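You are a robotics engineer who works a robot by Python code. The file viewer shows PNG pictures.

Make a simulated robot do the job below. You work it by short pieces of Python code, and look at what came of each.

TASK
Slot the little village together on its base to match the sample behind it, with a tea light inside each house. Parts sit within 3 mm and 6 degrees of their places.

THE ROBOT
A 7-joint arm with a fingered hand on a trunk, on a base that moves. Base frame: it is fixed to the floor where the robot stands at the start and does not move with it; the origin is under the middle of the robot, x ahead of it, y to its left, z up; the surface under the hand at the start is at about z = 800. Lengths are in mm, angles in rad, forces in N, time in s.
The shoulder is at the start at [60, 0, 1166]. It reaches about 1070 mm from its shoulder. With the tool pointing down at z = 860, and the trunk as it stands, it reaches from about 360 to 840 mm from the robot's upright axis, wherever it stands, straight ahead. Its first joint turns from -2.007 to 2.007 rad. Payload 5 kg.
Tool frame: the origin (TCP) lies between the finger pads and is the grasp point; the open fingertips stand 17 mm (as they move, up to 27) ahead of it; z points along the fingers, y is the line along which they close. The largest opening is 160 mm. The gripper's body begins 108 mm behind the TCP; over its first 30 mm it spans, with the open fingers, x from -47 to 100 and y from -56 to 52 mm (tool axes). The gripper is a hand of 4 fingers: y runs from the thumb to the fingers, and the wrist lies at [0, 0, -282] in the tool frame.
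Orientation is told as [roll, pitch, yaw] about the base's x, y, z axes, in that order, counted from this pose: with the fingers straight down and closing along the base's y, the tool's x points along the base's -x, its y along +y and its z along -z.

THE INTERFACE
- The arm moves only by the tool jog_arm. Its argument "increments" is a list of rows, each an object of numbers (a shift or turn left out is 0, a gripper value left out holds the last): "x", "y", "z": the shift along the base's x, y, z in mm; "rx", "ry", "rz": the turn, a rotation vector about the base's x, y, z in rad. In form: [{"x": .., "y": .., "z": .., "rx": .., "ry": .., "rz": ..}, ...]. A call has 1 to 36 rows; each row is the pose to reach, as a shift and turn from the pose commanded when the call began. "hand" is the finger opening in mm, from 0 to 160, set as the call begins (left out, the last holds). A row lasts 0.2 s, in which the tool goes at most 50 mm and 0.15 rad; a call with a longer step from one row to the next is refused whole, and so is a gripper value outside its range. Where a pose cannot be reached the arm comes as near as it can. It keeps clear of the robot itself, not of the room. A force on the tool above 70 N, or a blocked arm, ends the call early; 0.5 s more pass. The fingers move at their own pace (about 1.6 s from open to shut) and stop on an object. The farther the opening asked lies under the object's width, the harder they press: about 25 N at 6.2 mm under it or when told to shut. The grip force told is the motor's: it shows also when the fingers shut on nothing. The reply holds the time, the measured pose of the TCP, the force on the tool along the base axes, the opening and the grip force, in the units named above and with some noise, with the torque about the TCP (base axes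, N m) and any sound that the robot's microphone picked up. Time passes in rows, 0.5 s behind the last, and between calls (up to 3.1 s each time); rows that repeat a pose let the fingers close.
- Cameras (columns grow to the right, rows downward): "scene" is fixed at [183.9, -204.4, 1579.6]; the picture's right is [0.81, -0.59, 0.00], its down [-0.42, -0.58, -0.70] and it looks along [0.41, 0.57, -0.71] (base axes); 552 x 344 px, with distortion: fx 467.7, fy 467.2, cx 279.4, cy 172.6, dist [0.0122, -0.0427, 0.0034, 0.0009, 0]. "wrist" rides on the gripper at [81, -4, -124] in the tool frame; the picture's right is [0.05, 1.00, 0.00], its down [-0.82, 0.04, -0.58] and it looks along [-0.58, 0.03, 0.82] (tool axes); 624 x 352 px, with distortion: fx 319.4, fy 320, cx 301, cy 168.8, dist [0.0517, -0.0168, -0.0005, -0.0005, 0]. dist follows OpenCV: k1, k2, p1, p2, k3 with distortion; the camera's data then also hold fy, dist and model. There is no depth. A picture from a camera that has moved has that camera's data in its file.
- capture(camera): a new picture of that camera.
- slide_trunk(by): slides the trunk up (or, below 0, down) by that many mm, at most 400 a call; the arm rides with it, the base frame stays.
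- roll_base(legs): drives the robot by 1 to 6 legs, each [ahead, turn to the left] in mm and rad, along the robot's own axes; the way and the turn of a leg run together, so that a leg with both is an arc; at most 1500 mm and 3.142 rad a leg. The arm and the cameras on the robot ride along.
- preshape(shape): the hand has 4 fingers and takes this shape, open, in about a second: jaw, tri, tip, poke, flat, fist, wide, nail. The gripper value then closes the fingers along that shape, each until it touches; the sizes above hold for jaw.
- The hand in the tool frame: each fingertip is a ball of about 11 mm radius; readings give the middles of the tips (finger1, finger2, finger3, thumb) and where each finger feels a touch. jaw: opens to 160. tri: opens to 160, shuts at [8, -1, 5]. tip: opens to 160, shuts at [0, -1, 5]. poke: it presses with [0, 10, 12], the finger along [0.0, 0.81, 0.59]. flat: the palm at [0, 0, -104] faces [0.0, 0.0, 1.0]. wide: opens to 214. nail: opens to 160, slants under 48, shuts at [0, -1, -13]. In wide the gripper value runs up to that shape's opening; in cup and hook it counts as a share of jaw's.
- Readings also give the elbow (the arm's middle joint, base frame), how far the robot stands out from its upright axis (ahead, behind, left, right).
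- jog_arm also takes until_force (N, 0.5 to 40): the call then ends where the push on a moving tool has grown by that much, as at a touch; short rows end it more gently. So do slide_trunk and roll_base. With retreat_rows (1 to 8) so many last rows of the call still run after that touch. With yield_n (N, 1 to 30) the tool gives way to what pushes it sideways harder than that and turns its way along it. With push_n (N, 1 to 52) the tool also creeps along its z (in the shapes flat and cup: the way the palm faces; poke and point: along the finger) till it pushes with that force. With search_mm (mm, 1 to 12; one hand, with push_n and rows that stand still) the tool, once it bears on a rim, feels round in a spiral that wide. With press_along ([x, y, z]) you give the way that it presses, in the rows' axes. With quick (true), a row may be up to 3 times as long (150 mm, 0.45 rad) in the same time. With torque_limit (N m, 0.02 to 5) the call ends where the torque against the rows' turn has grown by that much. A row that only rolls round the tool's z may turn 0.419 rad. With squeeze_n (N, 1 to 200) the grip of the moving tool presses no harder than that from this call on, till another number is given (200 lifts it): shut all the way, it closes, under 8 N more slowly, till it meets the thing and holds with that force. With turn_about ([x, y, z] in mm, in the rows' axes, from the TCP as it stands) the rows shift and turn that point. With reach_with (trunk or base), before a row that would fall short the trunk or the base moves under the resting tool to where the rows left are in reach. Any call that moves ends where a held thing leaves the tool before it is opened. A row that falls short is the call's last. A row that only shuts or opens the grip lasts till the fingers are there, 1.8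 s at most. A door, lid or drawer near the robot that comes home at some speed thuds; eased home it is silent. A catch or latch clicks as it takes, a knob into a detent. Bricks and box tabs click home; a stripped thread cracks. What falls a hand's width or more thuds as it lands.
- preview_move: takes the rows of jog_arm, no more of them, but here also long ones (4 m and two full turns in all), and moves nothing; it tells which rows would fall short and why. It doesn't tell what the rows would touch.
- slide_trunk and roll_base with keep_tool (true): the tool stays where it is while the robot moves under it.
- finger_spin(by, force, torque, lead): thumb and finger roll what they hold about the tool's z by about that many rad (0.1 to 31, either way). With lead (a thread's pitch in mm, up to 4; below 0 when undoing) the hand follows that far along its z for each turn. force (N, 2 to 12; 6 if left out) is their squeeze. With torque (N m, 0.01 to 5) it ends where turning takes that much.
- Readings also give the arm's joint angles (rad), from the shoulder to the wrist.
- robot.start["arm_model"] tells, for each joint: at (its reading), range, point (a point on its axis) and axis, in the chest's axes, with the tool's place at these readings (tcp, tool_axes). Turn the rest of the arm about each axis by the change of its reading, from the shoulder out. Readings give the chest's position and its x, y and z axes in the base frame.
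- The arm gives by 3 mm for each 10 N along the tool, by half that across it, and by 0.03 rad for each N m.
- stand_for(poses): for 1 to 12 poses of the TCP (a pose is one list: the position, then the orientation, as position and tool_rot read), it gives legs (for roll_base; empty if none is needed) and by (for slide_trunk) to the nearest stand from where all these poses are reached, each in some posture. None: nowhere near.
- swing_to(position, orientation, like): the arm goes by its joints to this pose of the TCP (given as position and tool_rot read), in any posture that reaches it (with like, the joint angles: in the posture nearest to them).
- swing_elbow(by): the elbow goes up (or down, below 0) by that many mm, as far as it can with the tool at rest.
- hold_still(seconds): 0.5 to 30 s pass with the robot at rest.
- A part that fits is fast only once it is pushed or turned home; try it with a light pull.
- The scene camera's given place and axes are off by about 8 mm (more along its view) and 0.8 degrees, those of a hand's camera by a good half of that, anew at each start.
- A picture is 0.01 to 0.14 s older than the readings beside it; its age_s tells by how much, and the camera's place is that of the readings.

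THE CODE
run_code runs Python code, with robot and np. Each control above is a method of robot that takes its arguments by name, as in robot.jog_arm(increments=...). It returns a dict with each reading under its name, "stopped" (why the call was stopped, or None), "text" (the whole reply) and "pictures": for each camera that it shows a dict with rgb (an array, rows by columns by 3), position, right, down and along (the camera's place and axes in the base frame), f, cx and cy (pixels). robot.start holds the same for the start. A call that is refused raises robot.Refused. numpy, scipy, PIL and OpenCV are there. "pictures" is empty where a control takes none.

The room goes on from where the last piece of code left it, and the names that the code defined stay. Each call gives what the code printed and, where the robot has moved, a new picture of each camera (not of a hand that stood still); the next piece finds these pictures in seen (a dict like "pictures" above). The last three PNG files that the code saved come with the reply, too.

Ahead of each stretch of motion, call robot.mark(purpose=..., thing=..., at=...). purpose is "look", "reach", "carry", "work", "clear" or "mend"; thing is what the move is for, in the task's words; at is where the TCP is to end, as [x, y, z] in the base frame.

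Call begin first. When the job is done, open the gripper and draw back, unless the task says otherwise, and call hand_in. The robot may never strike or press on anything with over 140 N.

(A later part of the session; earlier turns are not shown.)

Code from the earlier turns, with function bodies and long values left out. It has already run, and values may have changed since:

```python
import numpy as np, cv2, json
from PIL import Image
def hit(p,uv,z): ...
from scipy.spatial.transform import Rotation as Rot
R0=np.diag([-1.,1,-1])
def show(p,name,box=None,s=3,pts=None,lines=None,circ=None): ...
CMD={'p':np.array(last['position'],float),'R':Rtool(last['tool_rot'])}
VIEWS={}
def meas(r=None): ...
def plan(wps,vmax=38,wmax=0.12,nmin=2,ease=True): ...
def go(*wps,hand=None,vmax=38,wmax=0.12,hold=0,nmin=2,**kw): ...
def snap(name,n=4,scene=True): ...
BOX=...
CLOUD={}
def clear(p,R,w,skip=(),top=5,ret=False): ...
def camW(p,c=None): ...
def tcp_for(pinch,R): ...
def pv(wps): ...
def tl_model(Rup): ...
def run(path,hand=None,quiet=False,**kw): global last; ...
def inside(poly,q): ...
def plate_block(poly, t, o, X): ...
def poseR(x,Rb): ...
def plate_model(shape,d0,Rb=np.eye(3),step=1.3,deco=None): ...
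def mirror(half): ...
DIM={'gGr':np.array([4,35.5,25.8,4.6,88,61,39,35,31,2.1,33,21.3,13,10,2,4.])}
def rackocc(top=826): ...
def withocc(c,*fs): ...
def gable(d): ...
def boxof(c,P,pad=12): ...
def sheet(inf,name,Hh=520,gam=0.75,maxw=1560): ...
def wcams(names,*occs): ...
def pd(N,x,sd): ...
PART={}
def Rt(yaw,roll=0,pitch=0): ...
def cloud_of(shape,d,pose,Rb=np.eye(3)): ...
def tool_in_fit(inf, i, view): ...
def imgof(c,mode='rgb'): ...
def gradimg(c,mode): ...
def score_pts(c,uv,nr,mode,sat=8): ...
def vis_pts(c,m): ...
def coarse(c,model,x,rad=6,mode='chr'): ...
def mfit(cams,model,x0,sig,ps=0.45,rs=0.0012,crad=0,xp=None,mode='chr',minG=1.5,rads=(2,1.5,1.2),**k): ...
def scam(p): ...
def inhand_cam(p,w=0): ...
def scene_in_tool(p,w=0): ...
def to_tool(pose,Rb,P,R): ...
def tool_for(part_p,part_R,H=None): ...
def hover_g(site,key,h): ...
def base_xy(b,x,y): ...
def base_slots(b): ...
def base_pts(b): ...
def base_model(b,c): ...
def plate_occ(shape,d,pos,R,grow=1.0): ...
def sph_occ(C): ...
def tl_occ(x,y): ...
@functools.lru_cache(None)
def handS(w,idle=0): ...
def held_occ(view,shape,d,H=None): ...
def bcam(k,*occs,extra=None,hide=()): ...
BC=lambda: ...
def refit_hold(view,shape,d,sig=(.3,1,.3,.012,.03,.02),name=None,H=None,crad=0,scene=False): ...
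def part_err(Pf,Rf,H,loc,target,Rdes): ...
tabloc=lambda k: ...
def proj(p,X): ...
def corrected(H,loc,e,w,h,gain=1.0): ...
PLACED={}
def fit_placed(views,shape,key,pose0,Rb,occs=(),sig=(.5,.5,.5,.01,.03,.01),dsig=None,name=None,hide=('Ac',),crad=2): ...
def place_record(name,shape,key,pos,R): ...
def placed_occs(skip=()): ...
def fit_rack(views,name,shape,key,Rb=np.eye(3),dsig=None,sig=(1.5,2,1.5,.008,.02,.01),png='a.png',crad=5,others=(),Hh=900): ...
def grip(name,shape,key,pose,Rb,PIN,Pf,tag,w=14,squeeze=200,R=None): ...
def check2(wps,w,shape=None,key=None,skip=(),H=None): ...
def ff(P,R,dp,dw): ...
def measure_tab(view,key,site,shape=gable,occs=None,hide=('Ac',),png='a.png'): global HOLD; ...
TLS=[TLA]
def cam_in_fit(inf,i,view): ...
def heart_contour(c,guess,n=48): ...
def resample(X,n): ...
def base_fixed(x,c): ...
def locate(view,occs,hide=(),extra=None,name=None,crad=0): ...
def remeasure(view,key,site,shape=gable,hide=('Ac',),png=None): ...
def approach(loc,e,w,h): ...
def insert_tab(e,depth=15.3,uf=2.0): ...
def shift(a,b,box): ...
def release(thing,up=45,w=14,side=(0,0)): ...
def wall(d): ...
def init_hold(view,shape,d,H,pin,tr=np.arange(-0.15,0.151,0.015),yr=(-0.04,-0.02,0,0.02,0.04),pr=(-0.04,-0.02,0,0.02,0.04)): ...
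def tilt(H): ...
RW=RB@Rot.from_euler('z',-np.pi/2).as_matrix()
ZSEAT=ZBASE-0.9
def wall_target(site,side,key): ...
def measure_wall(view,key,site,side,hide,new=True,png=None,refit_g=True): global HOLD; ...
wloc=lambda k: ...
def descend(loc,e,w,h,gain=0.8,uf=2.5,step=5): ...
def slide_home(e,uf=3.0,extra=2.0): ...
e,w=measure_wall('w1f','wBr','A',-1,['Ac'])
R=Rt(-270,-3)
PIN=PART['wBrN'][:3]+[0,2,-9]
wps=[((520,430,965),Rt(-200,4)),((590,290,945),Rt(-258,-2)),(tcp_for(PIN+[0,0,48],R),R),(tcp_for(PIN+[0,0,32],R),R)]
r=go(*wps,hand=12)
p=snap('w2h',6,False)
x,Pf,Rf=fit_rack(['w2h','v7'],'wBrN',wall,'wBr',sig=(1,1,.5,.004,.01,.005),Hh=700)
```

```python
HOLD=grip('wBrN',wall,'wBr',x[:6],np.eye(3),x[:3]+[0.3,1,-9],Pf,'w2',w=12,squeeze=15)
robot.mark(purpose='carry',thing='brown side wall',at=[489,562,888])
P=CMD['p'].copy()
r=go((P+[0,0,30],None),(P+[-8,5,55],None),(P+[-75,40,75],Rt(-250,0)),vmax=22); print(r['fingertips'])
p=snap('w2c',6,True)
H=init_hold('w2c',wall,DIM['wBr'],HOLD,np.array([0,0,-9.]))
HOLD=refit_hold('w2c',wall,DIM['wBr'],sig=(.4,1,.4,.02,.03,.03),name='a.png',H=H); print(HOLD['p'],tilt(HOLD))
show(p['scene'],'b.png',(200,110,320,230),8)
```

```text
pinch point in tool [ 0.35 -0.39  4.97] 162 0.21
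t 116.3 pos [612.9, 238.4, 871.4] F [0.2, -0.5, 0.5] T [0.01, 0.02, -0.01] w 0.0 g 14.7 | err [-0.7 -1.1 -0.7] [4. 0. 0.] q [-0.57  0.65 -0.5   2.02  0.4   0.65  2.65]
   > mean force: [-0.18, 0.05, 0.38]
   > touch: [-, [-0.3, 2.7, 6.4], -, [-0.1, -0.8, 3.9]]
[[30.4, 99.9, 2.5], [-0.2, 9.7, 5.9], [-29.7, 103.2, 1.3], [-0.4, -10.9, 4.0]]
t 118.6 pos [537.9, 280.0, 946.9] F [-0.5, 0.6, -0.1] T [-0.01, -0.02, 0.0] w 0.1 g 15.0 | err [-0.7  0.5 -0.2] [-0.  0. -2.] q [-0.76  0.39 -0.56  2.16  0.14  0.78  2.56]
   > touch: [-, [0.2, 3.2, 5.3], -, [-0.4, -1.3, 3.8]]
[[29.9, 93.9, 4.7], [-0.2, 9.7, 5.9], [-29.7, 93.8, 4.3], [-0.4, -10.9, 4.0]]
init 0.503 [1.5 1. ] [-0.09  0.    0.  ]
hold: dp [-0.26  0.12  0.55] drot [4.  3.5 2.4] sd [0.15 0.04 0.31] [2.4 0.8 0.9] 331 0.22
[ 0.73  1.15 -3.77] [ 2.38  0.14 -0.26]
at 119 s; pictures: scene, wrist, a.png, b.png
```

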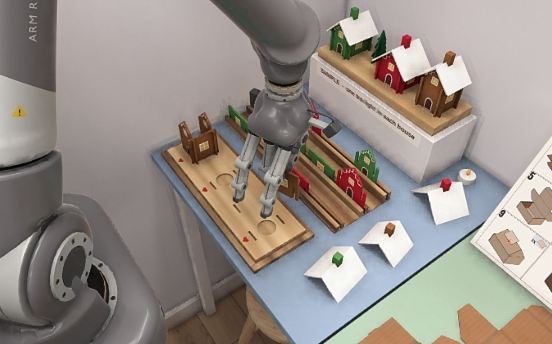

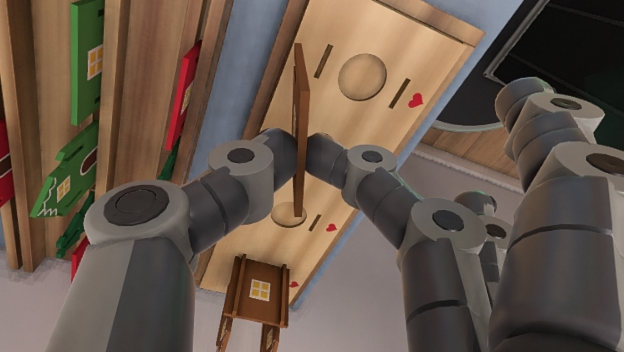

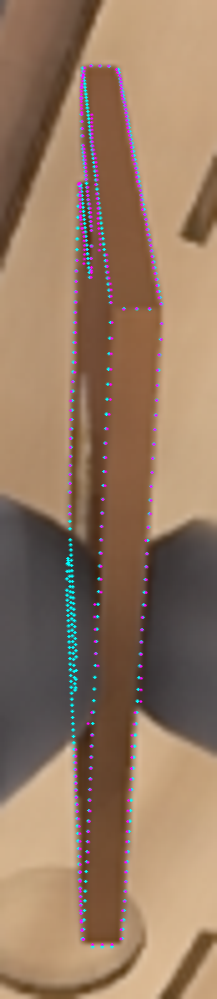

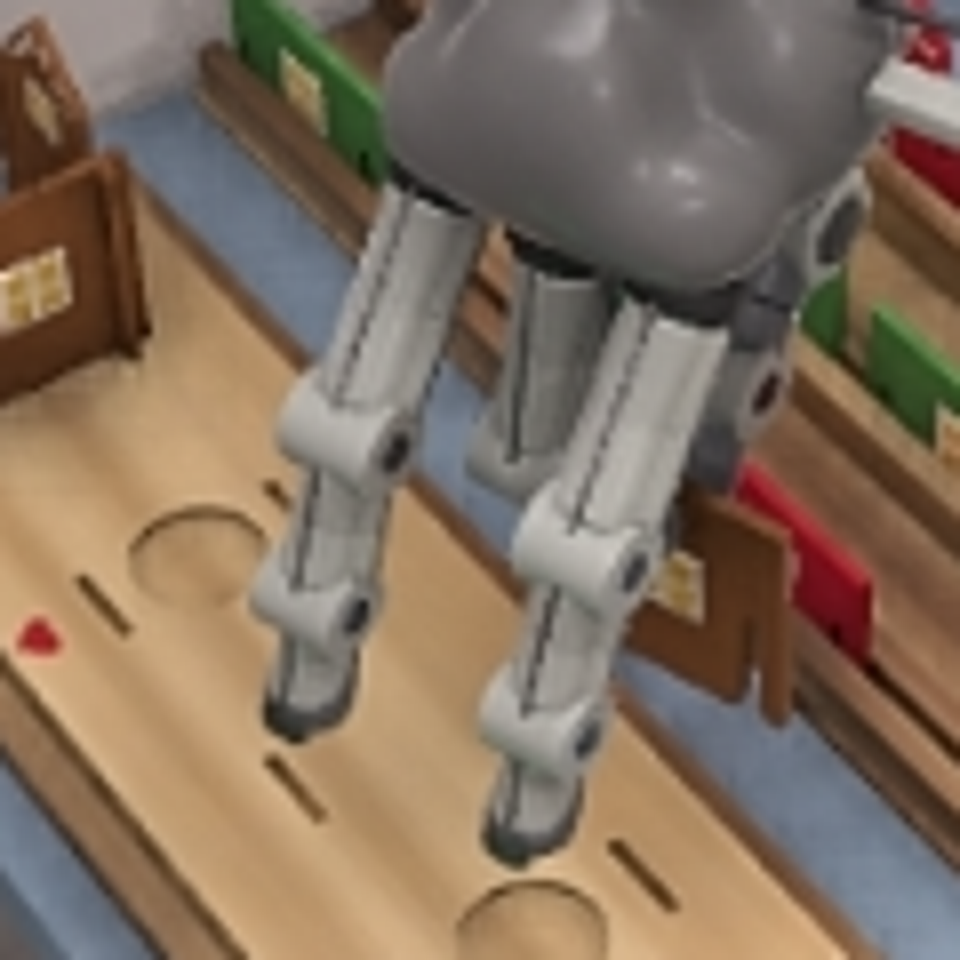

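```python
def wall_R(H): return RW if (Rt(-180)@H['R'])[0,1]>0 else RW@Rot.from_euler('z',np.pi).as_matrix()
tgt=wall_target('A',1,'wBr'); RD=Rot.from_euler('x',np.radians(1.3)).as_matrix()@wall_R(HOLD)
P,R=tool_for(tgt+[0,-2.2,914-ZSEAT],RD); print(P,Rot.from_matrix(Rot.from_euler('z',np.pi).as_matrix()@R@R0.T).as_euler('xyz',degrees=True))
P,R=ff(P,R,(0.5,-0.4,0),(0,3,-4))
wps=[((505,410,995),Rt(-205,1)),((490,520,1010),R),(P+[0,-5,22],R),(P,R)]
check2(wps,0,wall,'wBr')
r=go(*wps,vmax=28); print(r['elbow'])
e,w=measure_wall('w2d','wBr','A',1,['Ac'],png='a.png'); print(tilt(HOLD)); show(VIEWS['w2d'],'b.png',None,2.5)
```

```text
[488.11 560.9  980.71] [ 1.08  0.13 -0.12]
clear: [('wallL', (2.2, 'thumb', [489, 560, 984])), ('part:A2', (7.6, [489, 560, 981])), ('part:A1', (7.7, [489, 560, 981])), ('A2', (45.2, 'tipF', [489, 560, 981])), ('A1', (45.8, 'tipF', [489, 560, 981]))]
t 121.9 pos [487.3, 560.5, 981.3] F [-0.4, -0.2, -0.3] T [0.0, 0.0, 0.01] w 0.0 g 14.7 | err [-1.3  0.   0.6] [ 7.  8. -5.] q [-1.    0.51 -0.22  1.79 -0.14  1.02  2.02]
   > touch: [-, [0.6, 2.7, 4.5], -, [-0.5, -0.8, 3.4]]
[243.9, 351.7, 1488.6]
hold: dp [-0.21  0.12  0.14] drot [ -4.4 -10.   -1.6] sd [0.16 0.04 0.24] [3.  0.9 1. ] 303 0.23
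base fit 223 0.09 [-0.95 -0.69 -0.27]
A1 mouth [463.09 562.   886.95] bottom [463.4  562.04 855.94] lean -10 153 0.13
A2 mouth [514.1  562.14 887.96] bottom [514.11 562.2  856.94] lean 0 288 0.19
error of the mating point [ 0.45  1.05 92.96] rot mrad [39.8 -1.8 -3.7] | cmd-tool [ 0.13 -1.07 -0.35]
[ 2.95 -0.11 -0.16]
at 122 s; pictures: scene, wrist, a.png, b.png
```

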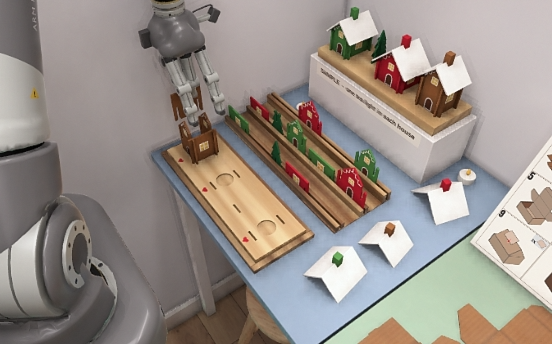

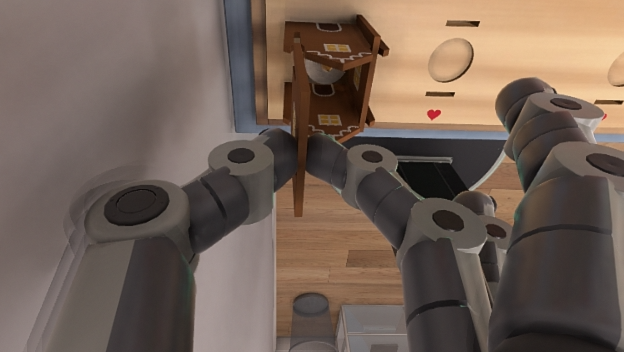

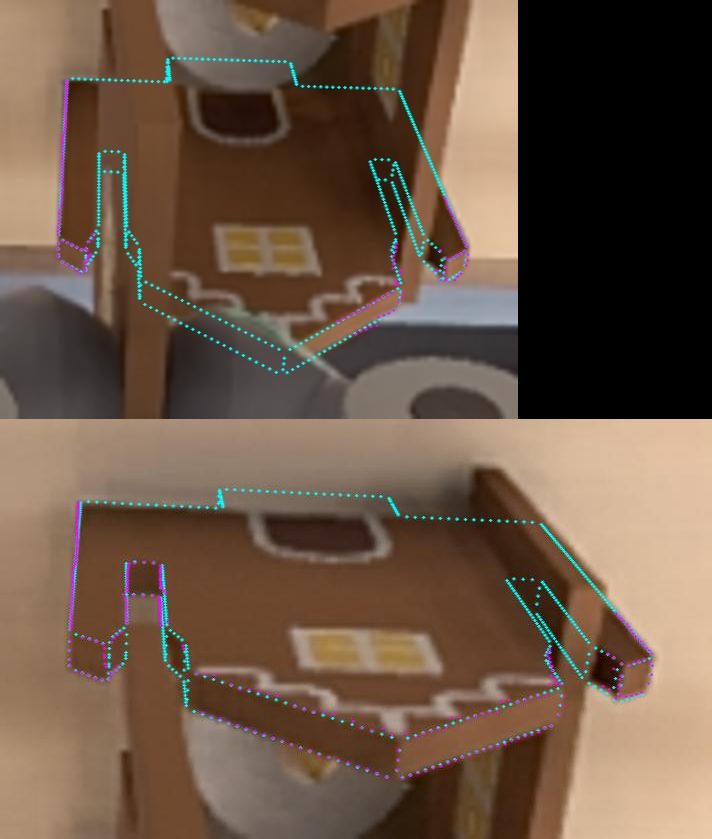

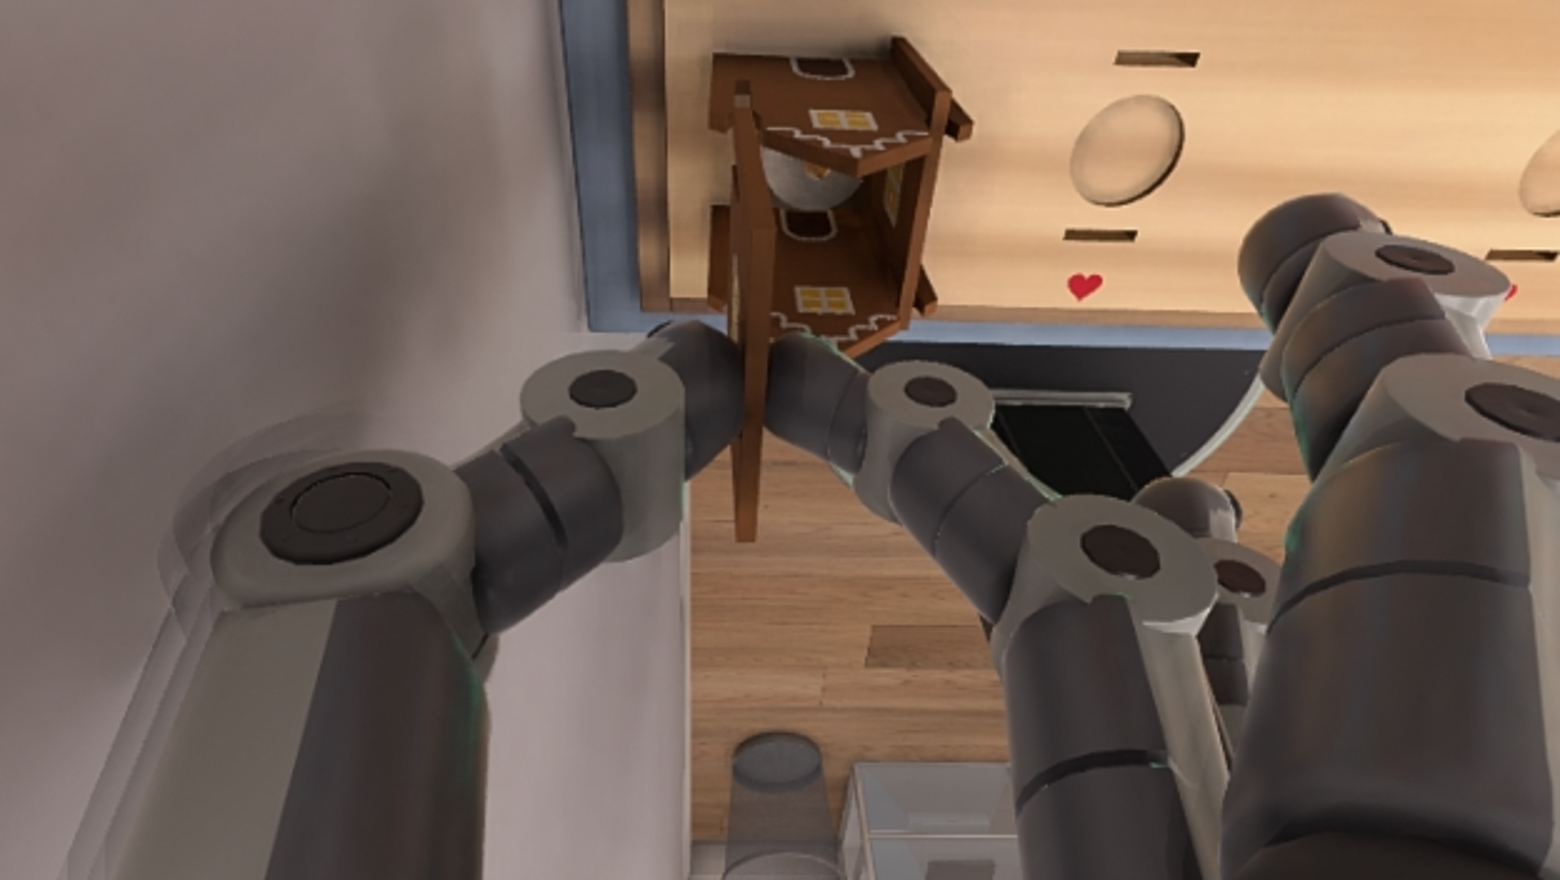

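```python
r=descend(wloc('wBr'),e-[0,0.8,0],w*[0.5,0,0.6],40,gain=1.0,uf=2.0)
e,w=measure_wall('w2e','wBr','A',1,['Ac']); print(tilt(HOLD))
show(VIEWS['w2e'],'a.png',(220,0,420,220),5)
```

```text
t 122.9 pos [487.9, 560.3, 975.5] F [0.5, -1.1, 0.1] T [0.07, -0.03, -0.02] w 0.0 g 15.0 | err [-0.5 -0.8 -0.1] [ 7.  2. -7.] q [-1.01  0.52 -0.23  1.78 -0.16  1.02  2.04]
   > touch: [-, [0.3, 2.8, 5.0], -, [-1.0, -0.7, 4.3]]
   > stopped in row 3: the force on the tool changed by as much as was asked; the commanded pose now lies on the row's line, as far along as the tool got
hold: dp [-0.11  0.1   0.15] drot [-1.7 -2.7  1.2] sd [0.14 0.04 0.23] [2.9 0.8 0.9] 303 0.24
base fit 226 0.11 [-0.92 -0.84 -0.74]
A1 mouth [463.12 562.15 886.83] bottom [463.43 562.15 855.82] lean -10 168 0.17
A2 mouth [513.97 562.23 887.79] bottom [514.02 562.21 856.77] lean -2 273 0.19
error of the mating point [ 0.6  -0.7  88.01] rot mrad [22.7 -8.2  0.8] | cmd-tool [ 0.1  -0.08 -0.7 ]
[ 3.11 -0.21 -0.23]
at 123 s; pictures: scene, wrist, a.png
```

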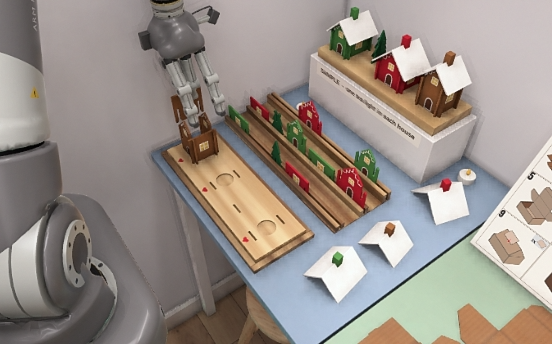

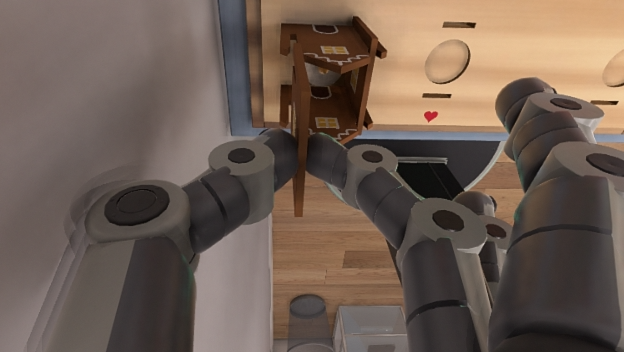

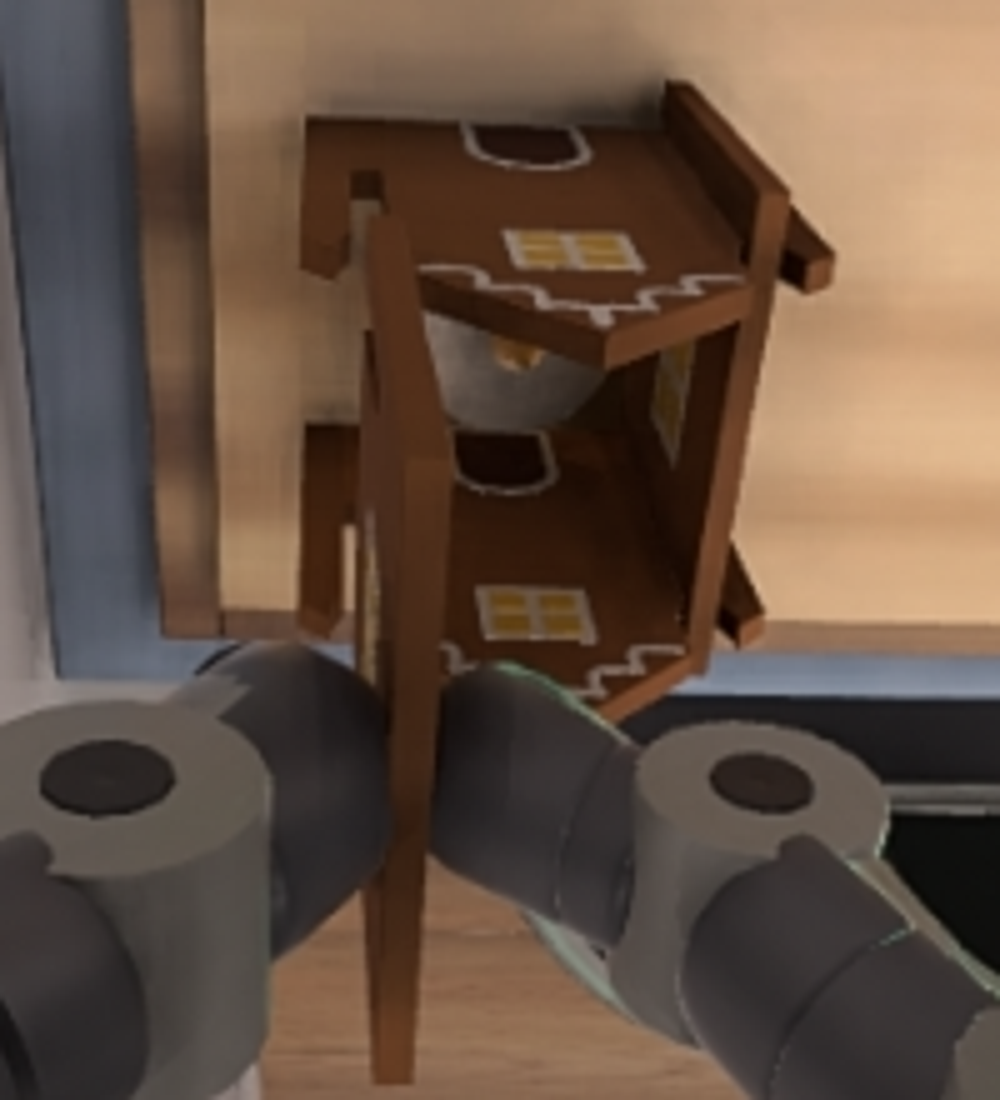

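```python
BOX['wallL'][0][1]=627.5
def cur_roll(R): return np.degrees(np.arcsin(R[2,1]))
Rm=meas()[1]; print('roll',cur_roll(Rm))
da=np.radians(cur_roll(Rm)+1.6)
loc=[0,0,-DIM['wBr'][2]+35.5]; e35=e+[w[1]*35.5,-w[0]*35.5,0]
P,R=corrected(HOLD,loc,e35,np.array([-da,w[1]*0.5,0]),40)
P0=CMD['p'].copy(); dz=P0[2]-P[2]; n=10
path=[(np.r_[P[:2],P0[2]-dz*(i+0.5)/(n-0.5)],R) for i in range(n)]
print(P0,P,cur_roll(R))
r=run(path,until_force=2.5)
e,w=measure_wall('w2f','wBr','A',1,['Ac']); print(tilt(HOLD),'at slot end',e+[w[1]*35.5,-w[0]*35.5,0],cur_roll(meas()[1]))
show(VIEWS['w2f'],'a.png',(220,0,420,220),5)
```

```text
roll 1.8334566910152368
[488.37 561.07 975.56] [488.19 560.69 927.54] -1.2118152313226136
t 125.3 pos [488.8, 560.6, 926.1] F [-0.1, 0.3, -1.0] T [0.02, -0.01, -0.02] w 0.2 g 15.0 | err [ 0.6 -0.1 -1.4] [ 1.  0. -8.] q [-0.96  0.57 -0.19  1.84 -0.04  0.85  2.02]
   > touch: [-, [0.5, 2.5, 4.6], -, [0.2, -1.1, 4.4]]
hold: dp [ 0.08 -0.04  0.08] drot [ 1.5 -5.1 -2.7] sd [0.19 0.04 0.21] [3.6 0.9 0.9] 322 0.2
base fit 176 0.09 [-1.18 -0.93 -0.67]
A1 mouth [462.81 562.03 886.92] bottom [463.17 562.07 855.91] lean -11 57 0.08
A2 mouth [513.61 562.15 887.92] bottom [513.76 562.17 856.9 ] lean -5 213 0.15
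error of the mating point [ 0.4   4.24 39.14] rot mrad [81.5 -3.8 -3.6] | cmd-tool [ 0.21 -1.32  0.21]
[ 3.4  -0.13 -0.08] at slot end [ 0.26  1.34 39.14] -1.2605065189325886
at 125 s; pictures: scene, wrist, a.png
```

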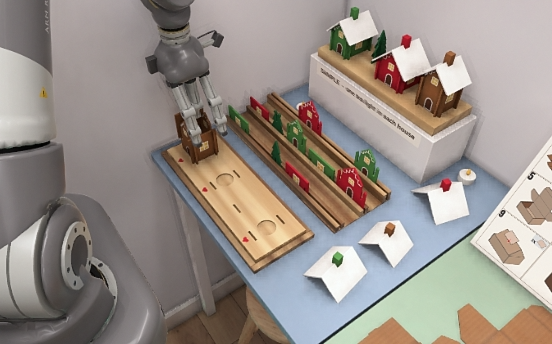

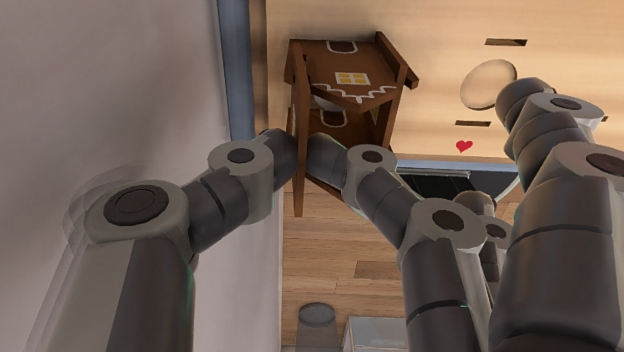

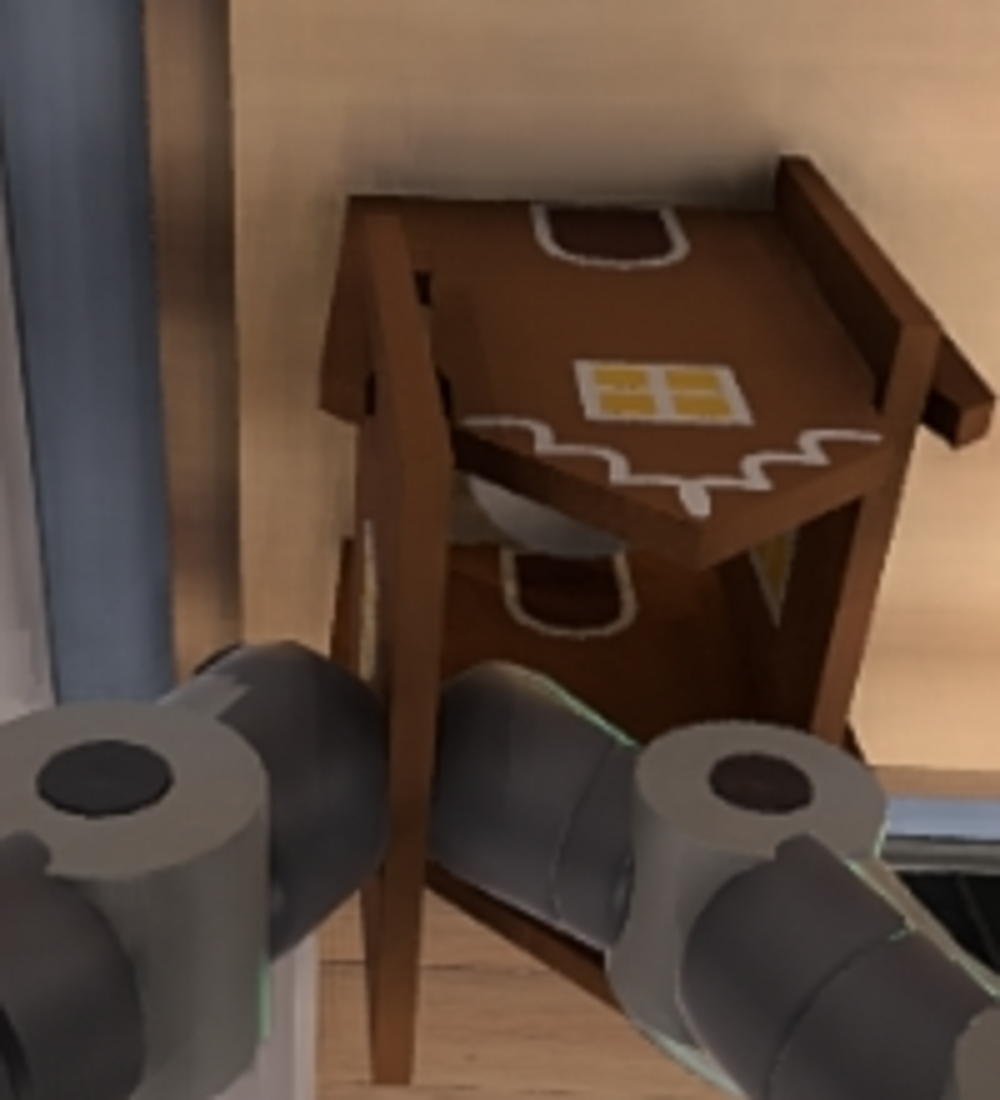

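```python
P=CMD['p'].copy(); R=CMD['R']; z0=e[2]
hs=[37,34.5,32,29.5,27,24,21,18,14.5,11,7.5,4.5,2.5,1,-0.5,-1.5]
dy=np.interp(hs,[0,15,22,30,40],[0,-0.3,-0.8,-0.9,-0.9])
r=run([(P+[-0.1,d_,h_-z0],R) for h_,d_ in zip(hs,dy)],until_force=4.5,squeeze_n=10); print('left',z0-(P[2]-CMD['p'][2]))
p=snap('w2g',6,False)
H=init_hold('w2g',wall,DIM['wBr'],HOLD,np.array([0,0,-9.]),tr=np.arange(-0.1,0.101,0.0125),yr=(-.02,0,.02),pr=(-.02,0,.02))
HOLD=refit_hold('w2g',wall,DIM['wBr'],sig=(.3,1,.3,.02,.03,.03),H=H,name='b.png')
e,w=measure_wall('w2g','wBr','A',1,['Ac'],new=False); print(tilt(HOLD))
show(VIEWS['w2g'],'a.png',(220,0,440,240),5)
```

```text
t 128.8 pos [486.7, 560.9, 889.1] F [0.2, -0.4, 2.8] T [-0.04, -0.03, 0.0] w 0.0 g 9.9 | err [-1.4  0.2  2.2] [ 1.  0. -8.] q [-0.95  0.64 -0.18  1.84  0.    0.76  2.03]
   > touch: [-, [0.2, 2.2, 5.2], -, [0.6, -0.8, 4.4]]
left -1.5
init 0.474 [-1.  0.] [0.06 0.   0.  ]
hold: dp [0.05 0.16 0.1 ] drot [7.6 1.5 6.4] sd [0.13 0.04 0.23] [2.5 0.9 0.9] 334 0.24
base fit 139 0.09 [-0.64 -0.76 -0.58]
A1 mouth [462.12 562.   886.55] bottom [462.65 561.99 855.53] lean -17 148 0.13
A2 mouth [513.6  562.   888.24] bottom [513.66 561.97 857.22] lean -2 288 0.18
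error of the mating point [-0.07  0.82  0.51] rot mrad [17.4  3.2  5. ] | cmd-tool [ 0.44 -1.43 -2.1 ]
[-0.27  0.3  -0.44]
at 129 s; pictures: scene, wrist, b.png, a.png
```

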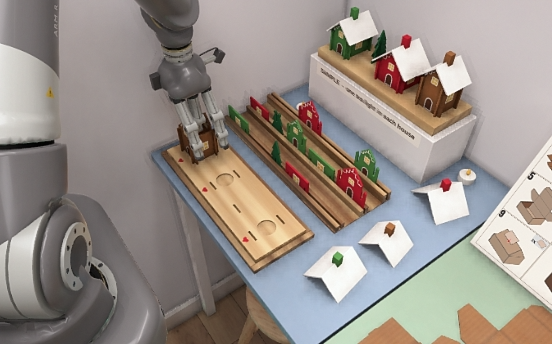

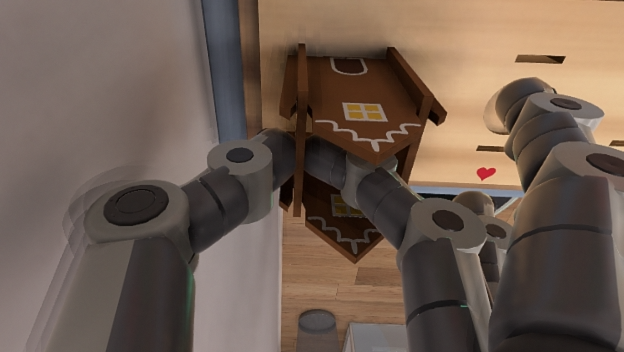

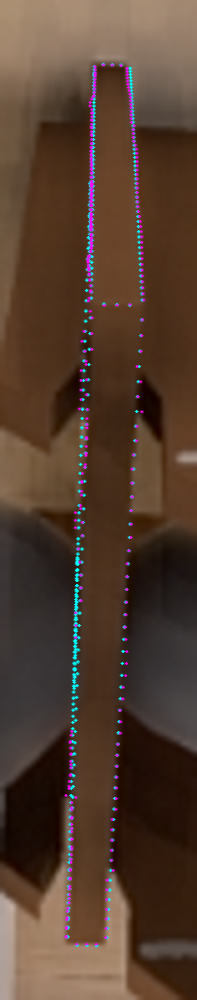

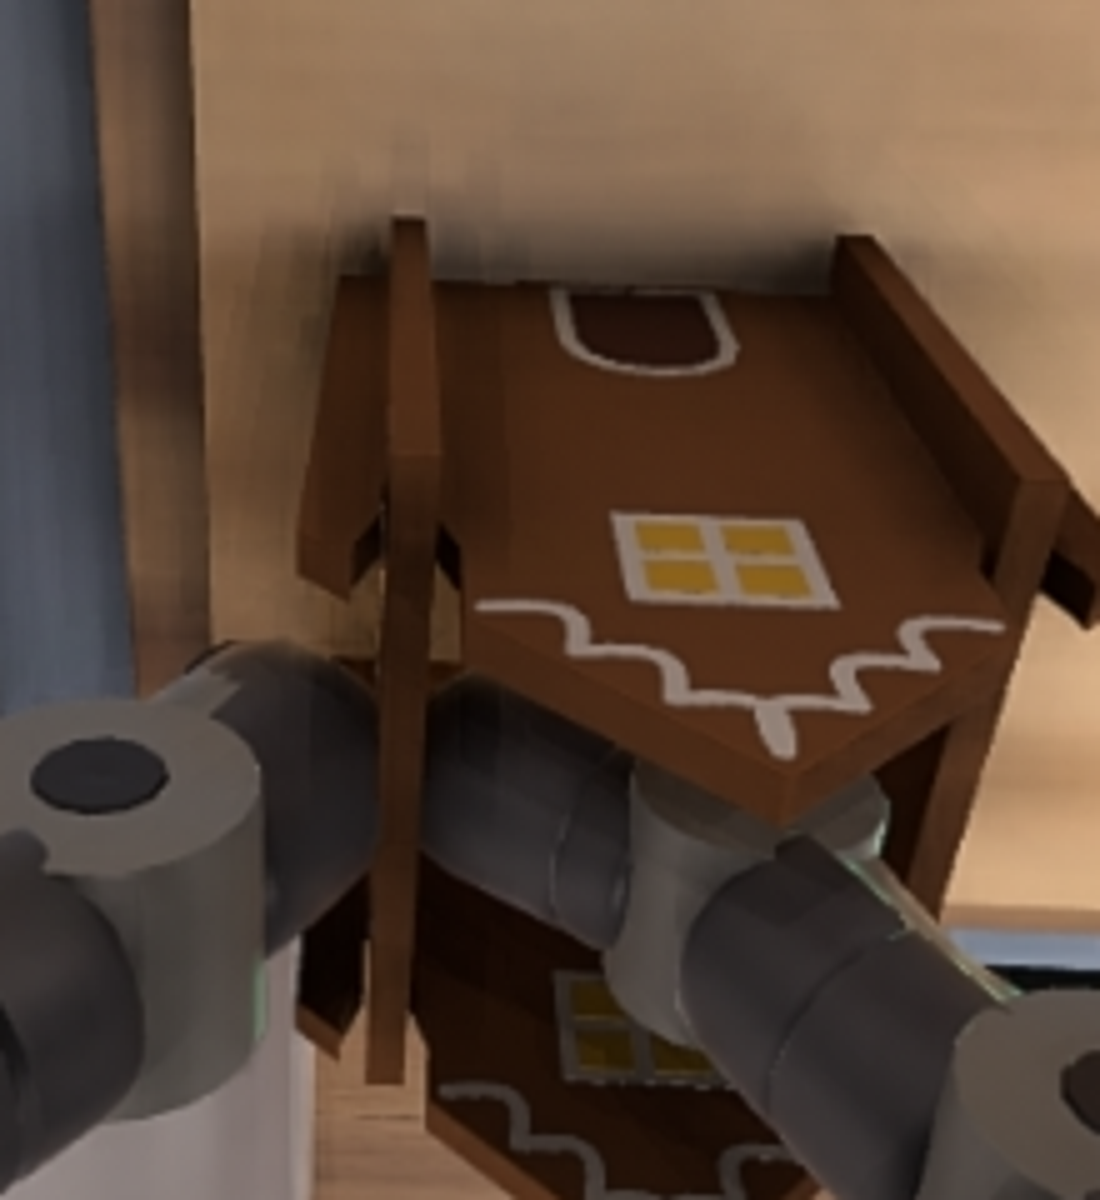

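```python
robot.mark(purpose='clear',thing='brown side wall',at=[488,555,960])
pin=CMD['p']+CMD['R']@[0,0,5]; R=Rot.from_euler('x',np.radians(2.6)).as_matrix()@CMD['R']; print(cur_roll(R))
r=run([(tcp_for(pin+[0,0,0.8],R),R)])
P=CMD['p'].copy()
r=run([(P,R)]+plan([(P+[0,0,24],R),(P+[0,-8,70],R)],vmax=22),hand=8)
place_record('Aw+',wall,'wBr',[488.7,562.1,ZSEAT+70.7],RW)
p=snap('w2j',6,True); show(p,'a.png',(220,0,440,200),5); show(p['scene'],'b.png',(150,70,260,180),9)
for k in ('Aw+','Aw-'):
    s,key,p0,R0_=PLACED[k]; x,sd=fit_placed(['w2j'],wall,'wBr',p0,R0_,TLS+placed_occs((k,)),sig=(.5,.5,2,.01,.02,.01))
```

```text
-3.8117931840183603
t 129.3 pos [488.0, 559.3, 887.7] F [0.2, 0.3, 3.1] T [-0.03, -0.02, 0.01] w 0.0 g 10.3 | err [-0.1 -1.2  0. ] [-2.  3. -8.] q [-0.92  0.63 -0.15  1.87  0.05  0.71  2.  ]
   > touch: [-, [0.0, 3.2, 6.4], -, [0.1, -1.9, 4.3]]
t 131.9 pos [486.6, 552.6, 957.7] F [-0.5, 0.7, 0.6] T [0.0, 0.01, 0.0] w 6.7 g 0.1 | err [-1.5  0.1  0. ] [-2.  3. -8.] q [-0.94  0.49 -0.18  1.88 -0.03  0.86  1.98]
placed d [-0.02 -0.67  0.05] rot [ 1.2 21.5 -3.9] sd [0.37 0.16 1.37] [9.  1.8 1.5] 353 0.27
placed d [-0.29 -0.2   0.92] rot [-7.3  5.  -1.4] sd [0.26 0.22 0.95] [3.9 2.4 1.9] 344 0.15
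at 132 s; pictures: scene, wrist, a.png, b.png
```

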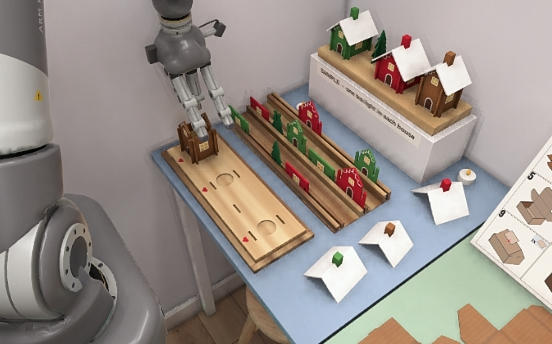

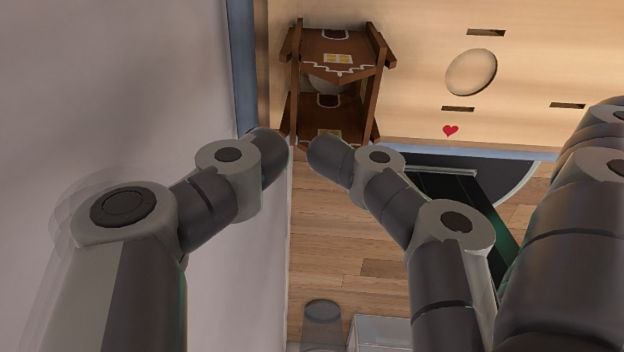

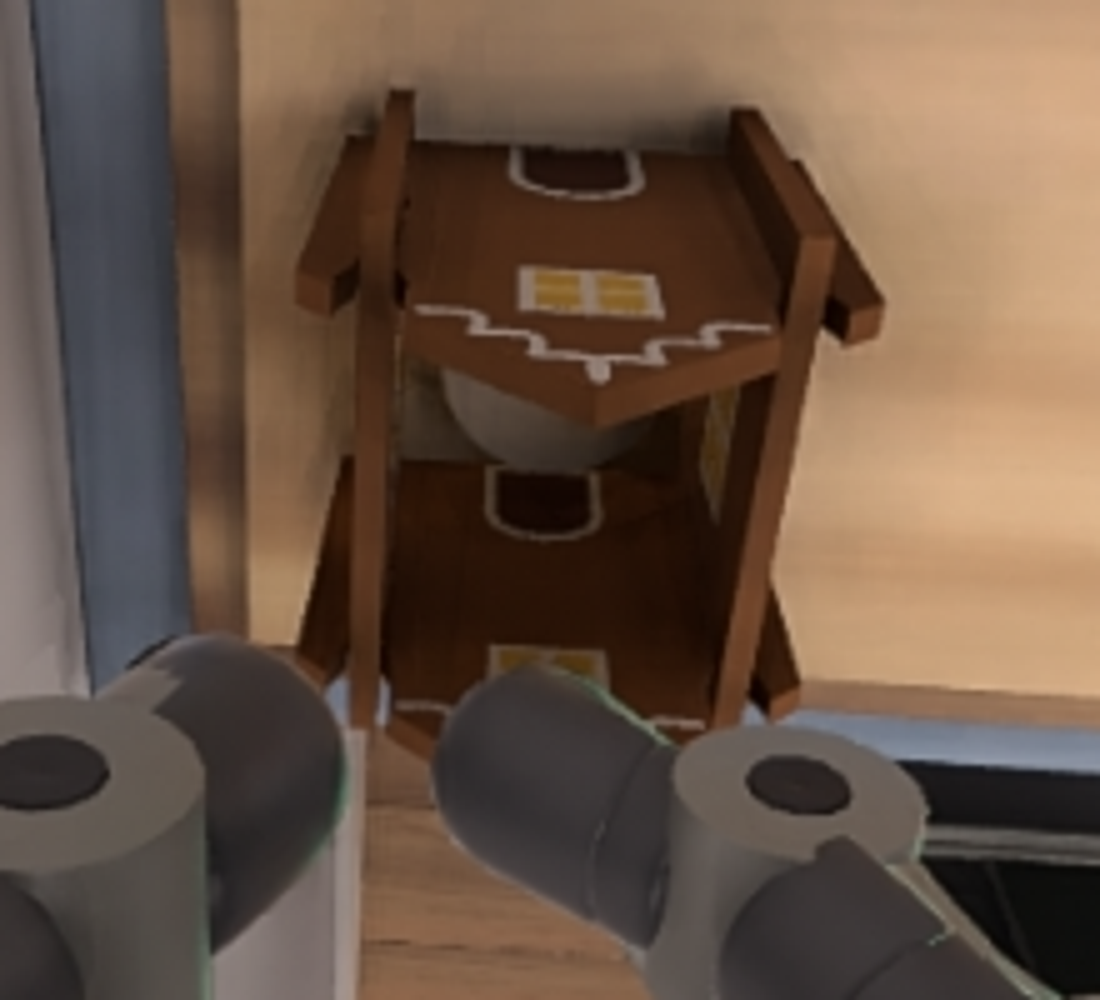

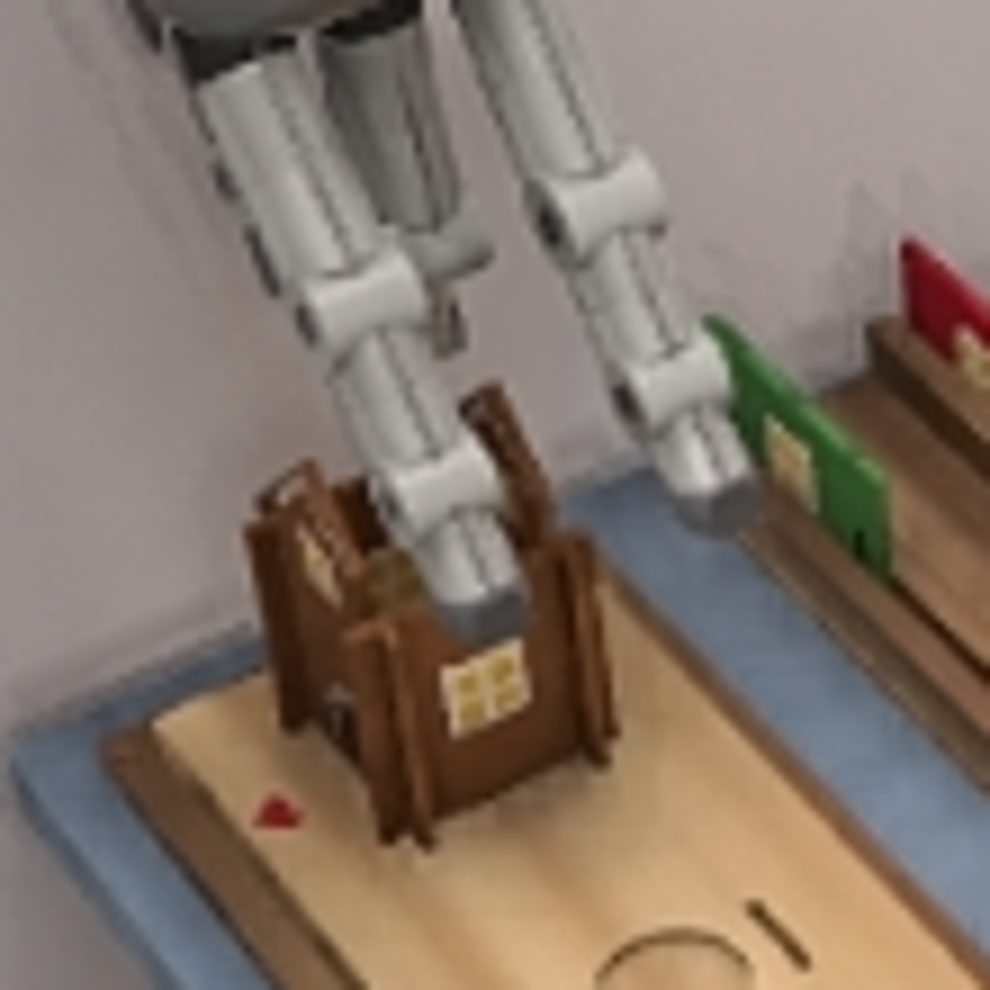

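```python
def tl_top(x,c):
    m=tl_model(np.eye(3))(x,c); return m
def fit_tl(views,x0,name=None,**k):
    cs=wcams(views); x,sd,inf=mfit(cs,tl_top,np.r_[x0,17.9,16.5,0,0],[3,3,1,.1,.5,0,0],crad=4,mode='rgb',minG=2,rads=(3,2,1.5),**k)
    print('tl',np.round(x[:5],2),np.round(sd[:3],2),inf['n'],round(inf['mad'],2))
    if name: sheet(inf,name,300)
    return x,inf
X=hit(camW(VIEWS['g2h']),(221,35),817)[0]
x,inf=fit_tl(['g2h','g1h','g1a','v6'],X,'a.png'); TL1=x[:3].copy()
x,Pf,Rf=fit_rack(['w1h','w1c','v2'],'gRdB',gable,'gRd',png='b.png',dsig=np.array([0,.7,.7,0,0,1,1,1,1,0,1,1,0,0,0,0]),Hh=400); PART['gRdB']=x[:6].copy(); DIM['gRd']=x[6:].copy(); CLOUD['gRdB']=cloud_of(gable,DIM['gRd'],x[:6])
# rail and pedestal edges from the close views
c=camW(VIEWS['g2h']); print('rail back edge top/bottom',hit(c,(263.5,60),826)[0],hit(c,(261,60),800)[0],'ped',hit(c,[(162,88),(155,30)],800),hit(c,(107,179),929))
for skip in [('table',),('table','gRdB')]:
    best=[]
    for yaw in range(-200,-155,4):
        for pit in range(-30,-8,3):
            for ro in (0,3,6):
                R=Rt(yaw,ro,pit); P=tcp_for((TL1[0],TL1[1],814.5),R); best.append((clear(P,R,46,skip=skip,ret=True),yaw,pit,ro))
    best.sort(reverse=True); print(skip,best[:6]); _,yaw,pit,ro=best[0]; R=Rt(yaw,ro,pit); print(clear(tcp_for((TL1[0],TL1[1],814.5),R),R,46,skip=skip[1:],top=6))
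```

```text
tl [787.13 532.23 816.79  17.87  16.23] [0.32 0.55 0.59] 436 0.08
gRdB [744.12 451.89 905.88] rot [-3. -4.  2.] sd [0.41 0.34 0.48] 733 0.22 nuis [[-0.3, -0.1, -0.1], [-0.4, -0.7, 0.1], [0.5, 0.6, 0.3]]
dims [ 4.   42.24 33.41  4.7  87.   66.48 46.77 42.75 38.2   2.   40.66 29.41 13.05 13.6   0.01  4.  ] [0.   0.1  0.08 0.   0.   0.35 0.28 0.29 0.27 0.   0.28 0.24 0.   0.   0.   0.  ]
rail back edge top/bottom [757.23 546.67 826.  ] [758.98 554.73 800.  ] ped [[841.92 579.56 800.  ]
 [837.59 534.24 800.  ]] [[839.21 576.83 929.  ]]
('table',) [(-5.8, -196, -15, 0), (-5.8, -196, -18, 3), (-5.9, -196, -18, 6), (-7.1, -196, -18, 0), (-7.2, -200, -15, 0), (-7.5, -196, -15, 3)]
[(-5.8, 'rail3', 'idleC'), (-5.3, 'smpbase', 'cam'), (-4.0, 'gRdB', 'fing'), (0.8, 'table', 'tipT'), (12.0, 'wallL', 'thumb'), (15.4, 'smp', 'cam')]
('table', 'gRdB') [(-1.6, -168, -24, 3), (-1.9, -168, -21, 6), (-2.1, -172, -15, 6), (-2.3, -168, -18, 6), (-2.4, -168, -21, 3), (-2.6, -168, -24, 0)]
[(-1.6, 'rail3', 'thumb'), (-1.3, 'ped', 'idleC'), (-0.7, 'table', 'tipT'), (17.2, 'wallL', 'thumb'), (21.5, 'smpbase', 'cam'), (32.9, 'tree1', 'body')]
at 132 s; pictures: a.png, b.png
```

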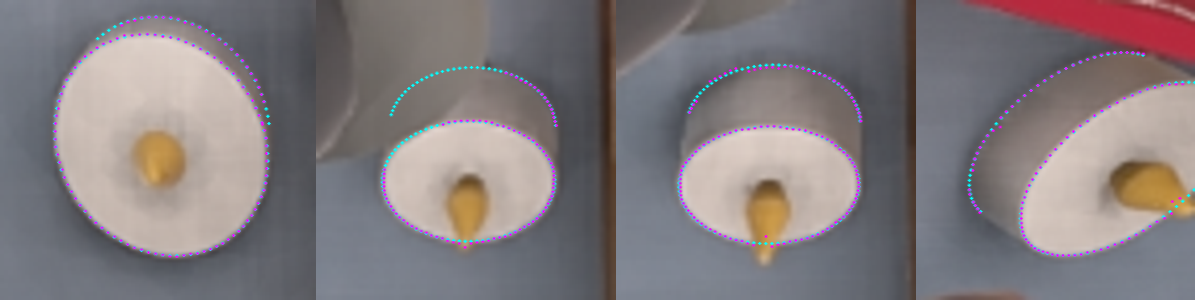

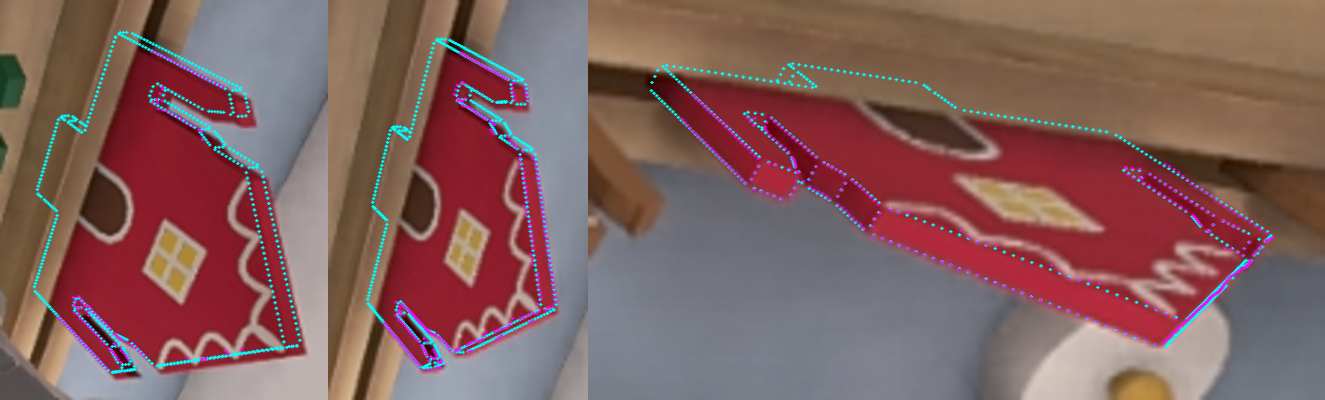

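```python
def line_model(y0,y1,n=60):
    def m(x,c):
        P=np.c_[x[0]+x[2]*(np.linspace(y0,y1,n)-450),np.linspace(y0,y1,n),np.full(n,x[1])]; return P,np.tile([0,1.,0],(n,1)),np.ones(n,bool)
    return m
def prof(view,y,xs,z):
    c=camW(VIEWS[view]); return proj(c,np.c_[xs,np.full(len(xs),y),np.full(len(xs),z)])
ims=[]
for v,box in [('g2h',(235,0,325,140)),('w1h',(420,0,540,100)),('g2c',(235,0,325,140))]:
    c=camW(VIEWS[v]); L=[proj(c,[[x_,500,z_],[x_,620,z_]]) for x_,z_ in [(758,825),(733,825),(758,800),(733,804.5)]]
    ims.append(show(c,None,box,5,lines=L)[:500])
Image.fromarray(np.hstack(ims)).save('a.png')
BOX['rackfloor']=([601,186,800],[758,620,804.5]); BOX['rail3']=([733,186,800],[758,620,825]); BOX['ped'][0][0]=840.5
from scipy.optimize import minimize
def f(v):
    R=Rt(v[0],v[2],v[1]); P=tcp_for((TL1[0],TL1[1],v[3]),R); o=clear(P,R,44,skip=('gRdB',),top=6)
    fz=(P+R@[0,28,6])[2]
    return -min((d+4 if n=='table' else d) for d,n,l in o)+max(0,fz-818.5)*3
for v0 in ([-168,-22,3,815],[-203,-16,4,815],[-210,-16,4,815],[-180,-18,6,815]):
    o=minimize(f,v0,method='Nelder-Mead',options=dict(maxfev=220,initial_simplex=np.array([v0]+[np.array(v0)+d for d in np.diag([4,3,2,1])]))); v=o.x; R=Rt(v[0],v[2],v[1]); P=tcp_for((TL1[0],TL1[1],v[3]),R)
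    print(v,round(-o.fun,1),clear(P,R,44,skip=('gRdB',),top=6))
```

```text
[-169.91  -22.6     6.42  815.75] 1.5 [(-1.6, 'table', 'tipT'), (1.5, 'ped', 'idleC'), (1.5, 'rail3', 'idleC'), (12.3, 'rackfloor', 'tipT'), (13.0, 'wallL', 'thumb'), (19.2, 'smpbase', 'cam')]
[-199.69  -18.99    2.8   816.77] 0.8 [(0.8, 'rail3', 'tipF'), (1.5, 'table', 'tipT'), (2.7, 'wallL', 'body'), (3.3, 'rackfloor', 'idleC'), (3.6, 'smpbase', 'cam'), (12.1, 'rail2', 'idleO')]
[-200.18  -18.85    2.96  817.95] 1.2 [(1.2, 'rail3', 'tipF'), (1.6, 'wallL', 'body'), (2.5, 'table', 'tipT'), (3.7, 'smpbase', 'cam'), (4.8, 'rackfloor', 'idleC'), (11.9, 'rail2', 'idleO')]
[-169.94  -21.99    6.71  815.  ] 1.4 [(-2.6, 'table', 'tipT'), (1.4, 'ped', 'idleC'), (1.4, 'rail3', 'thumb'), (11.9, 'rackfloor', 'tipT'), (12.6, 'wallL', 'thumb'), (17.4, 'smpbase', 'cam')]
at 132 s; pictures: a.png
```

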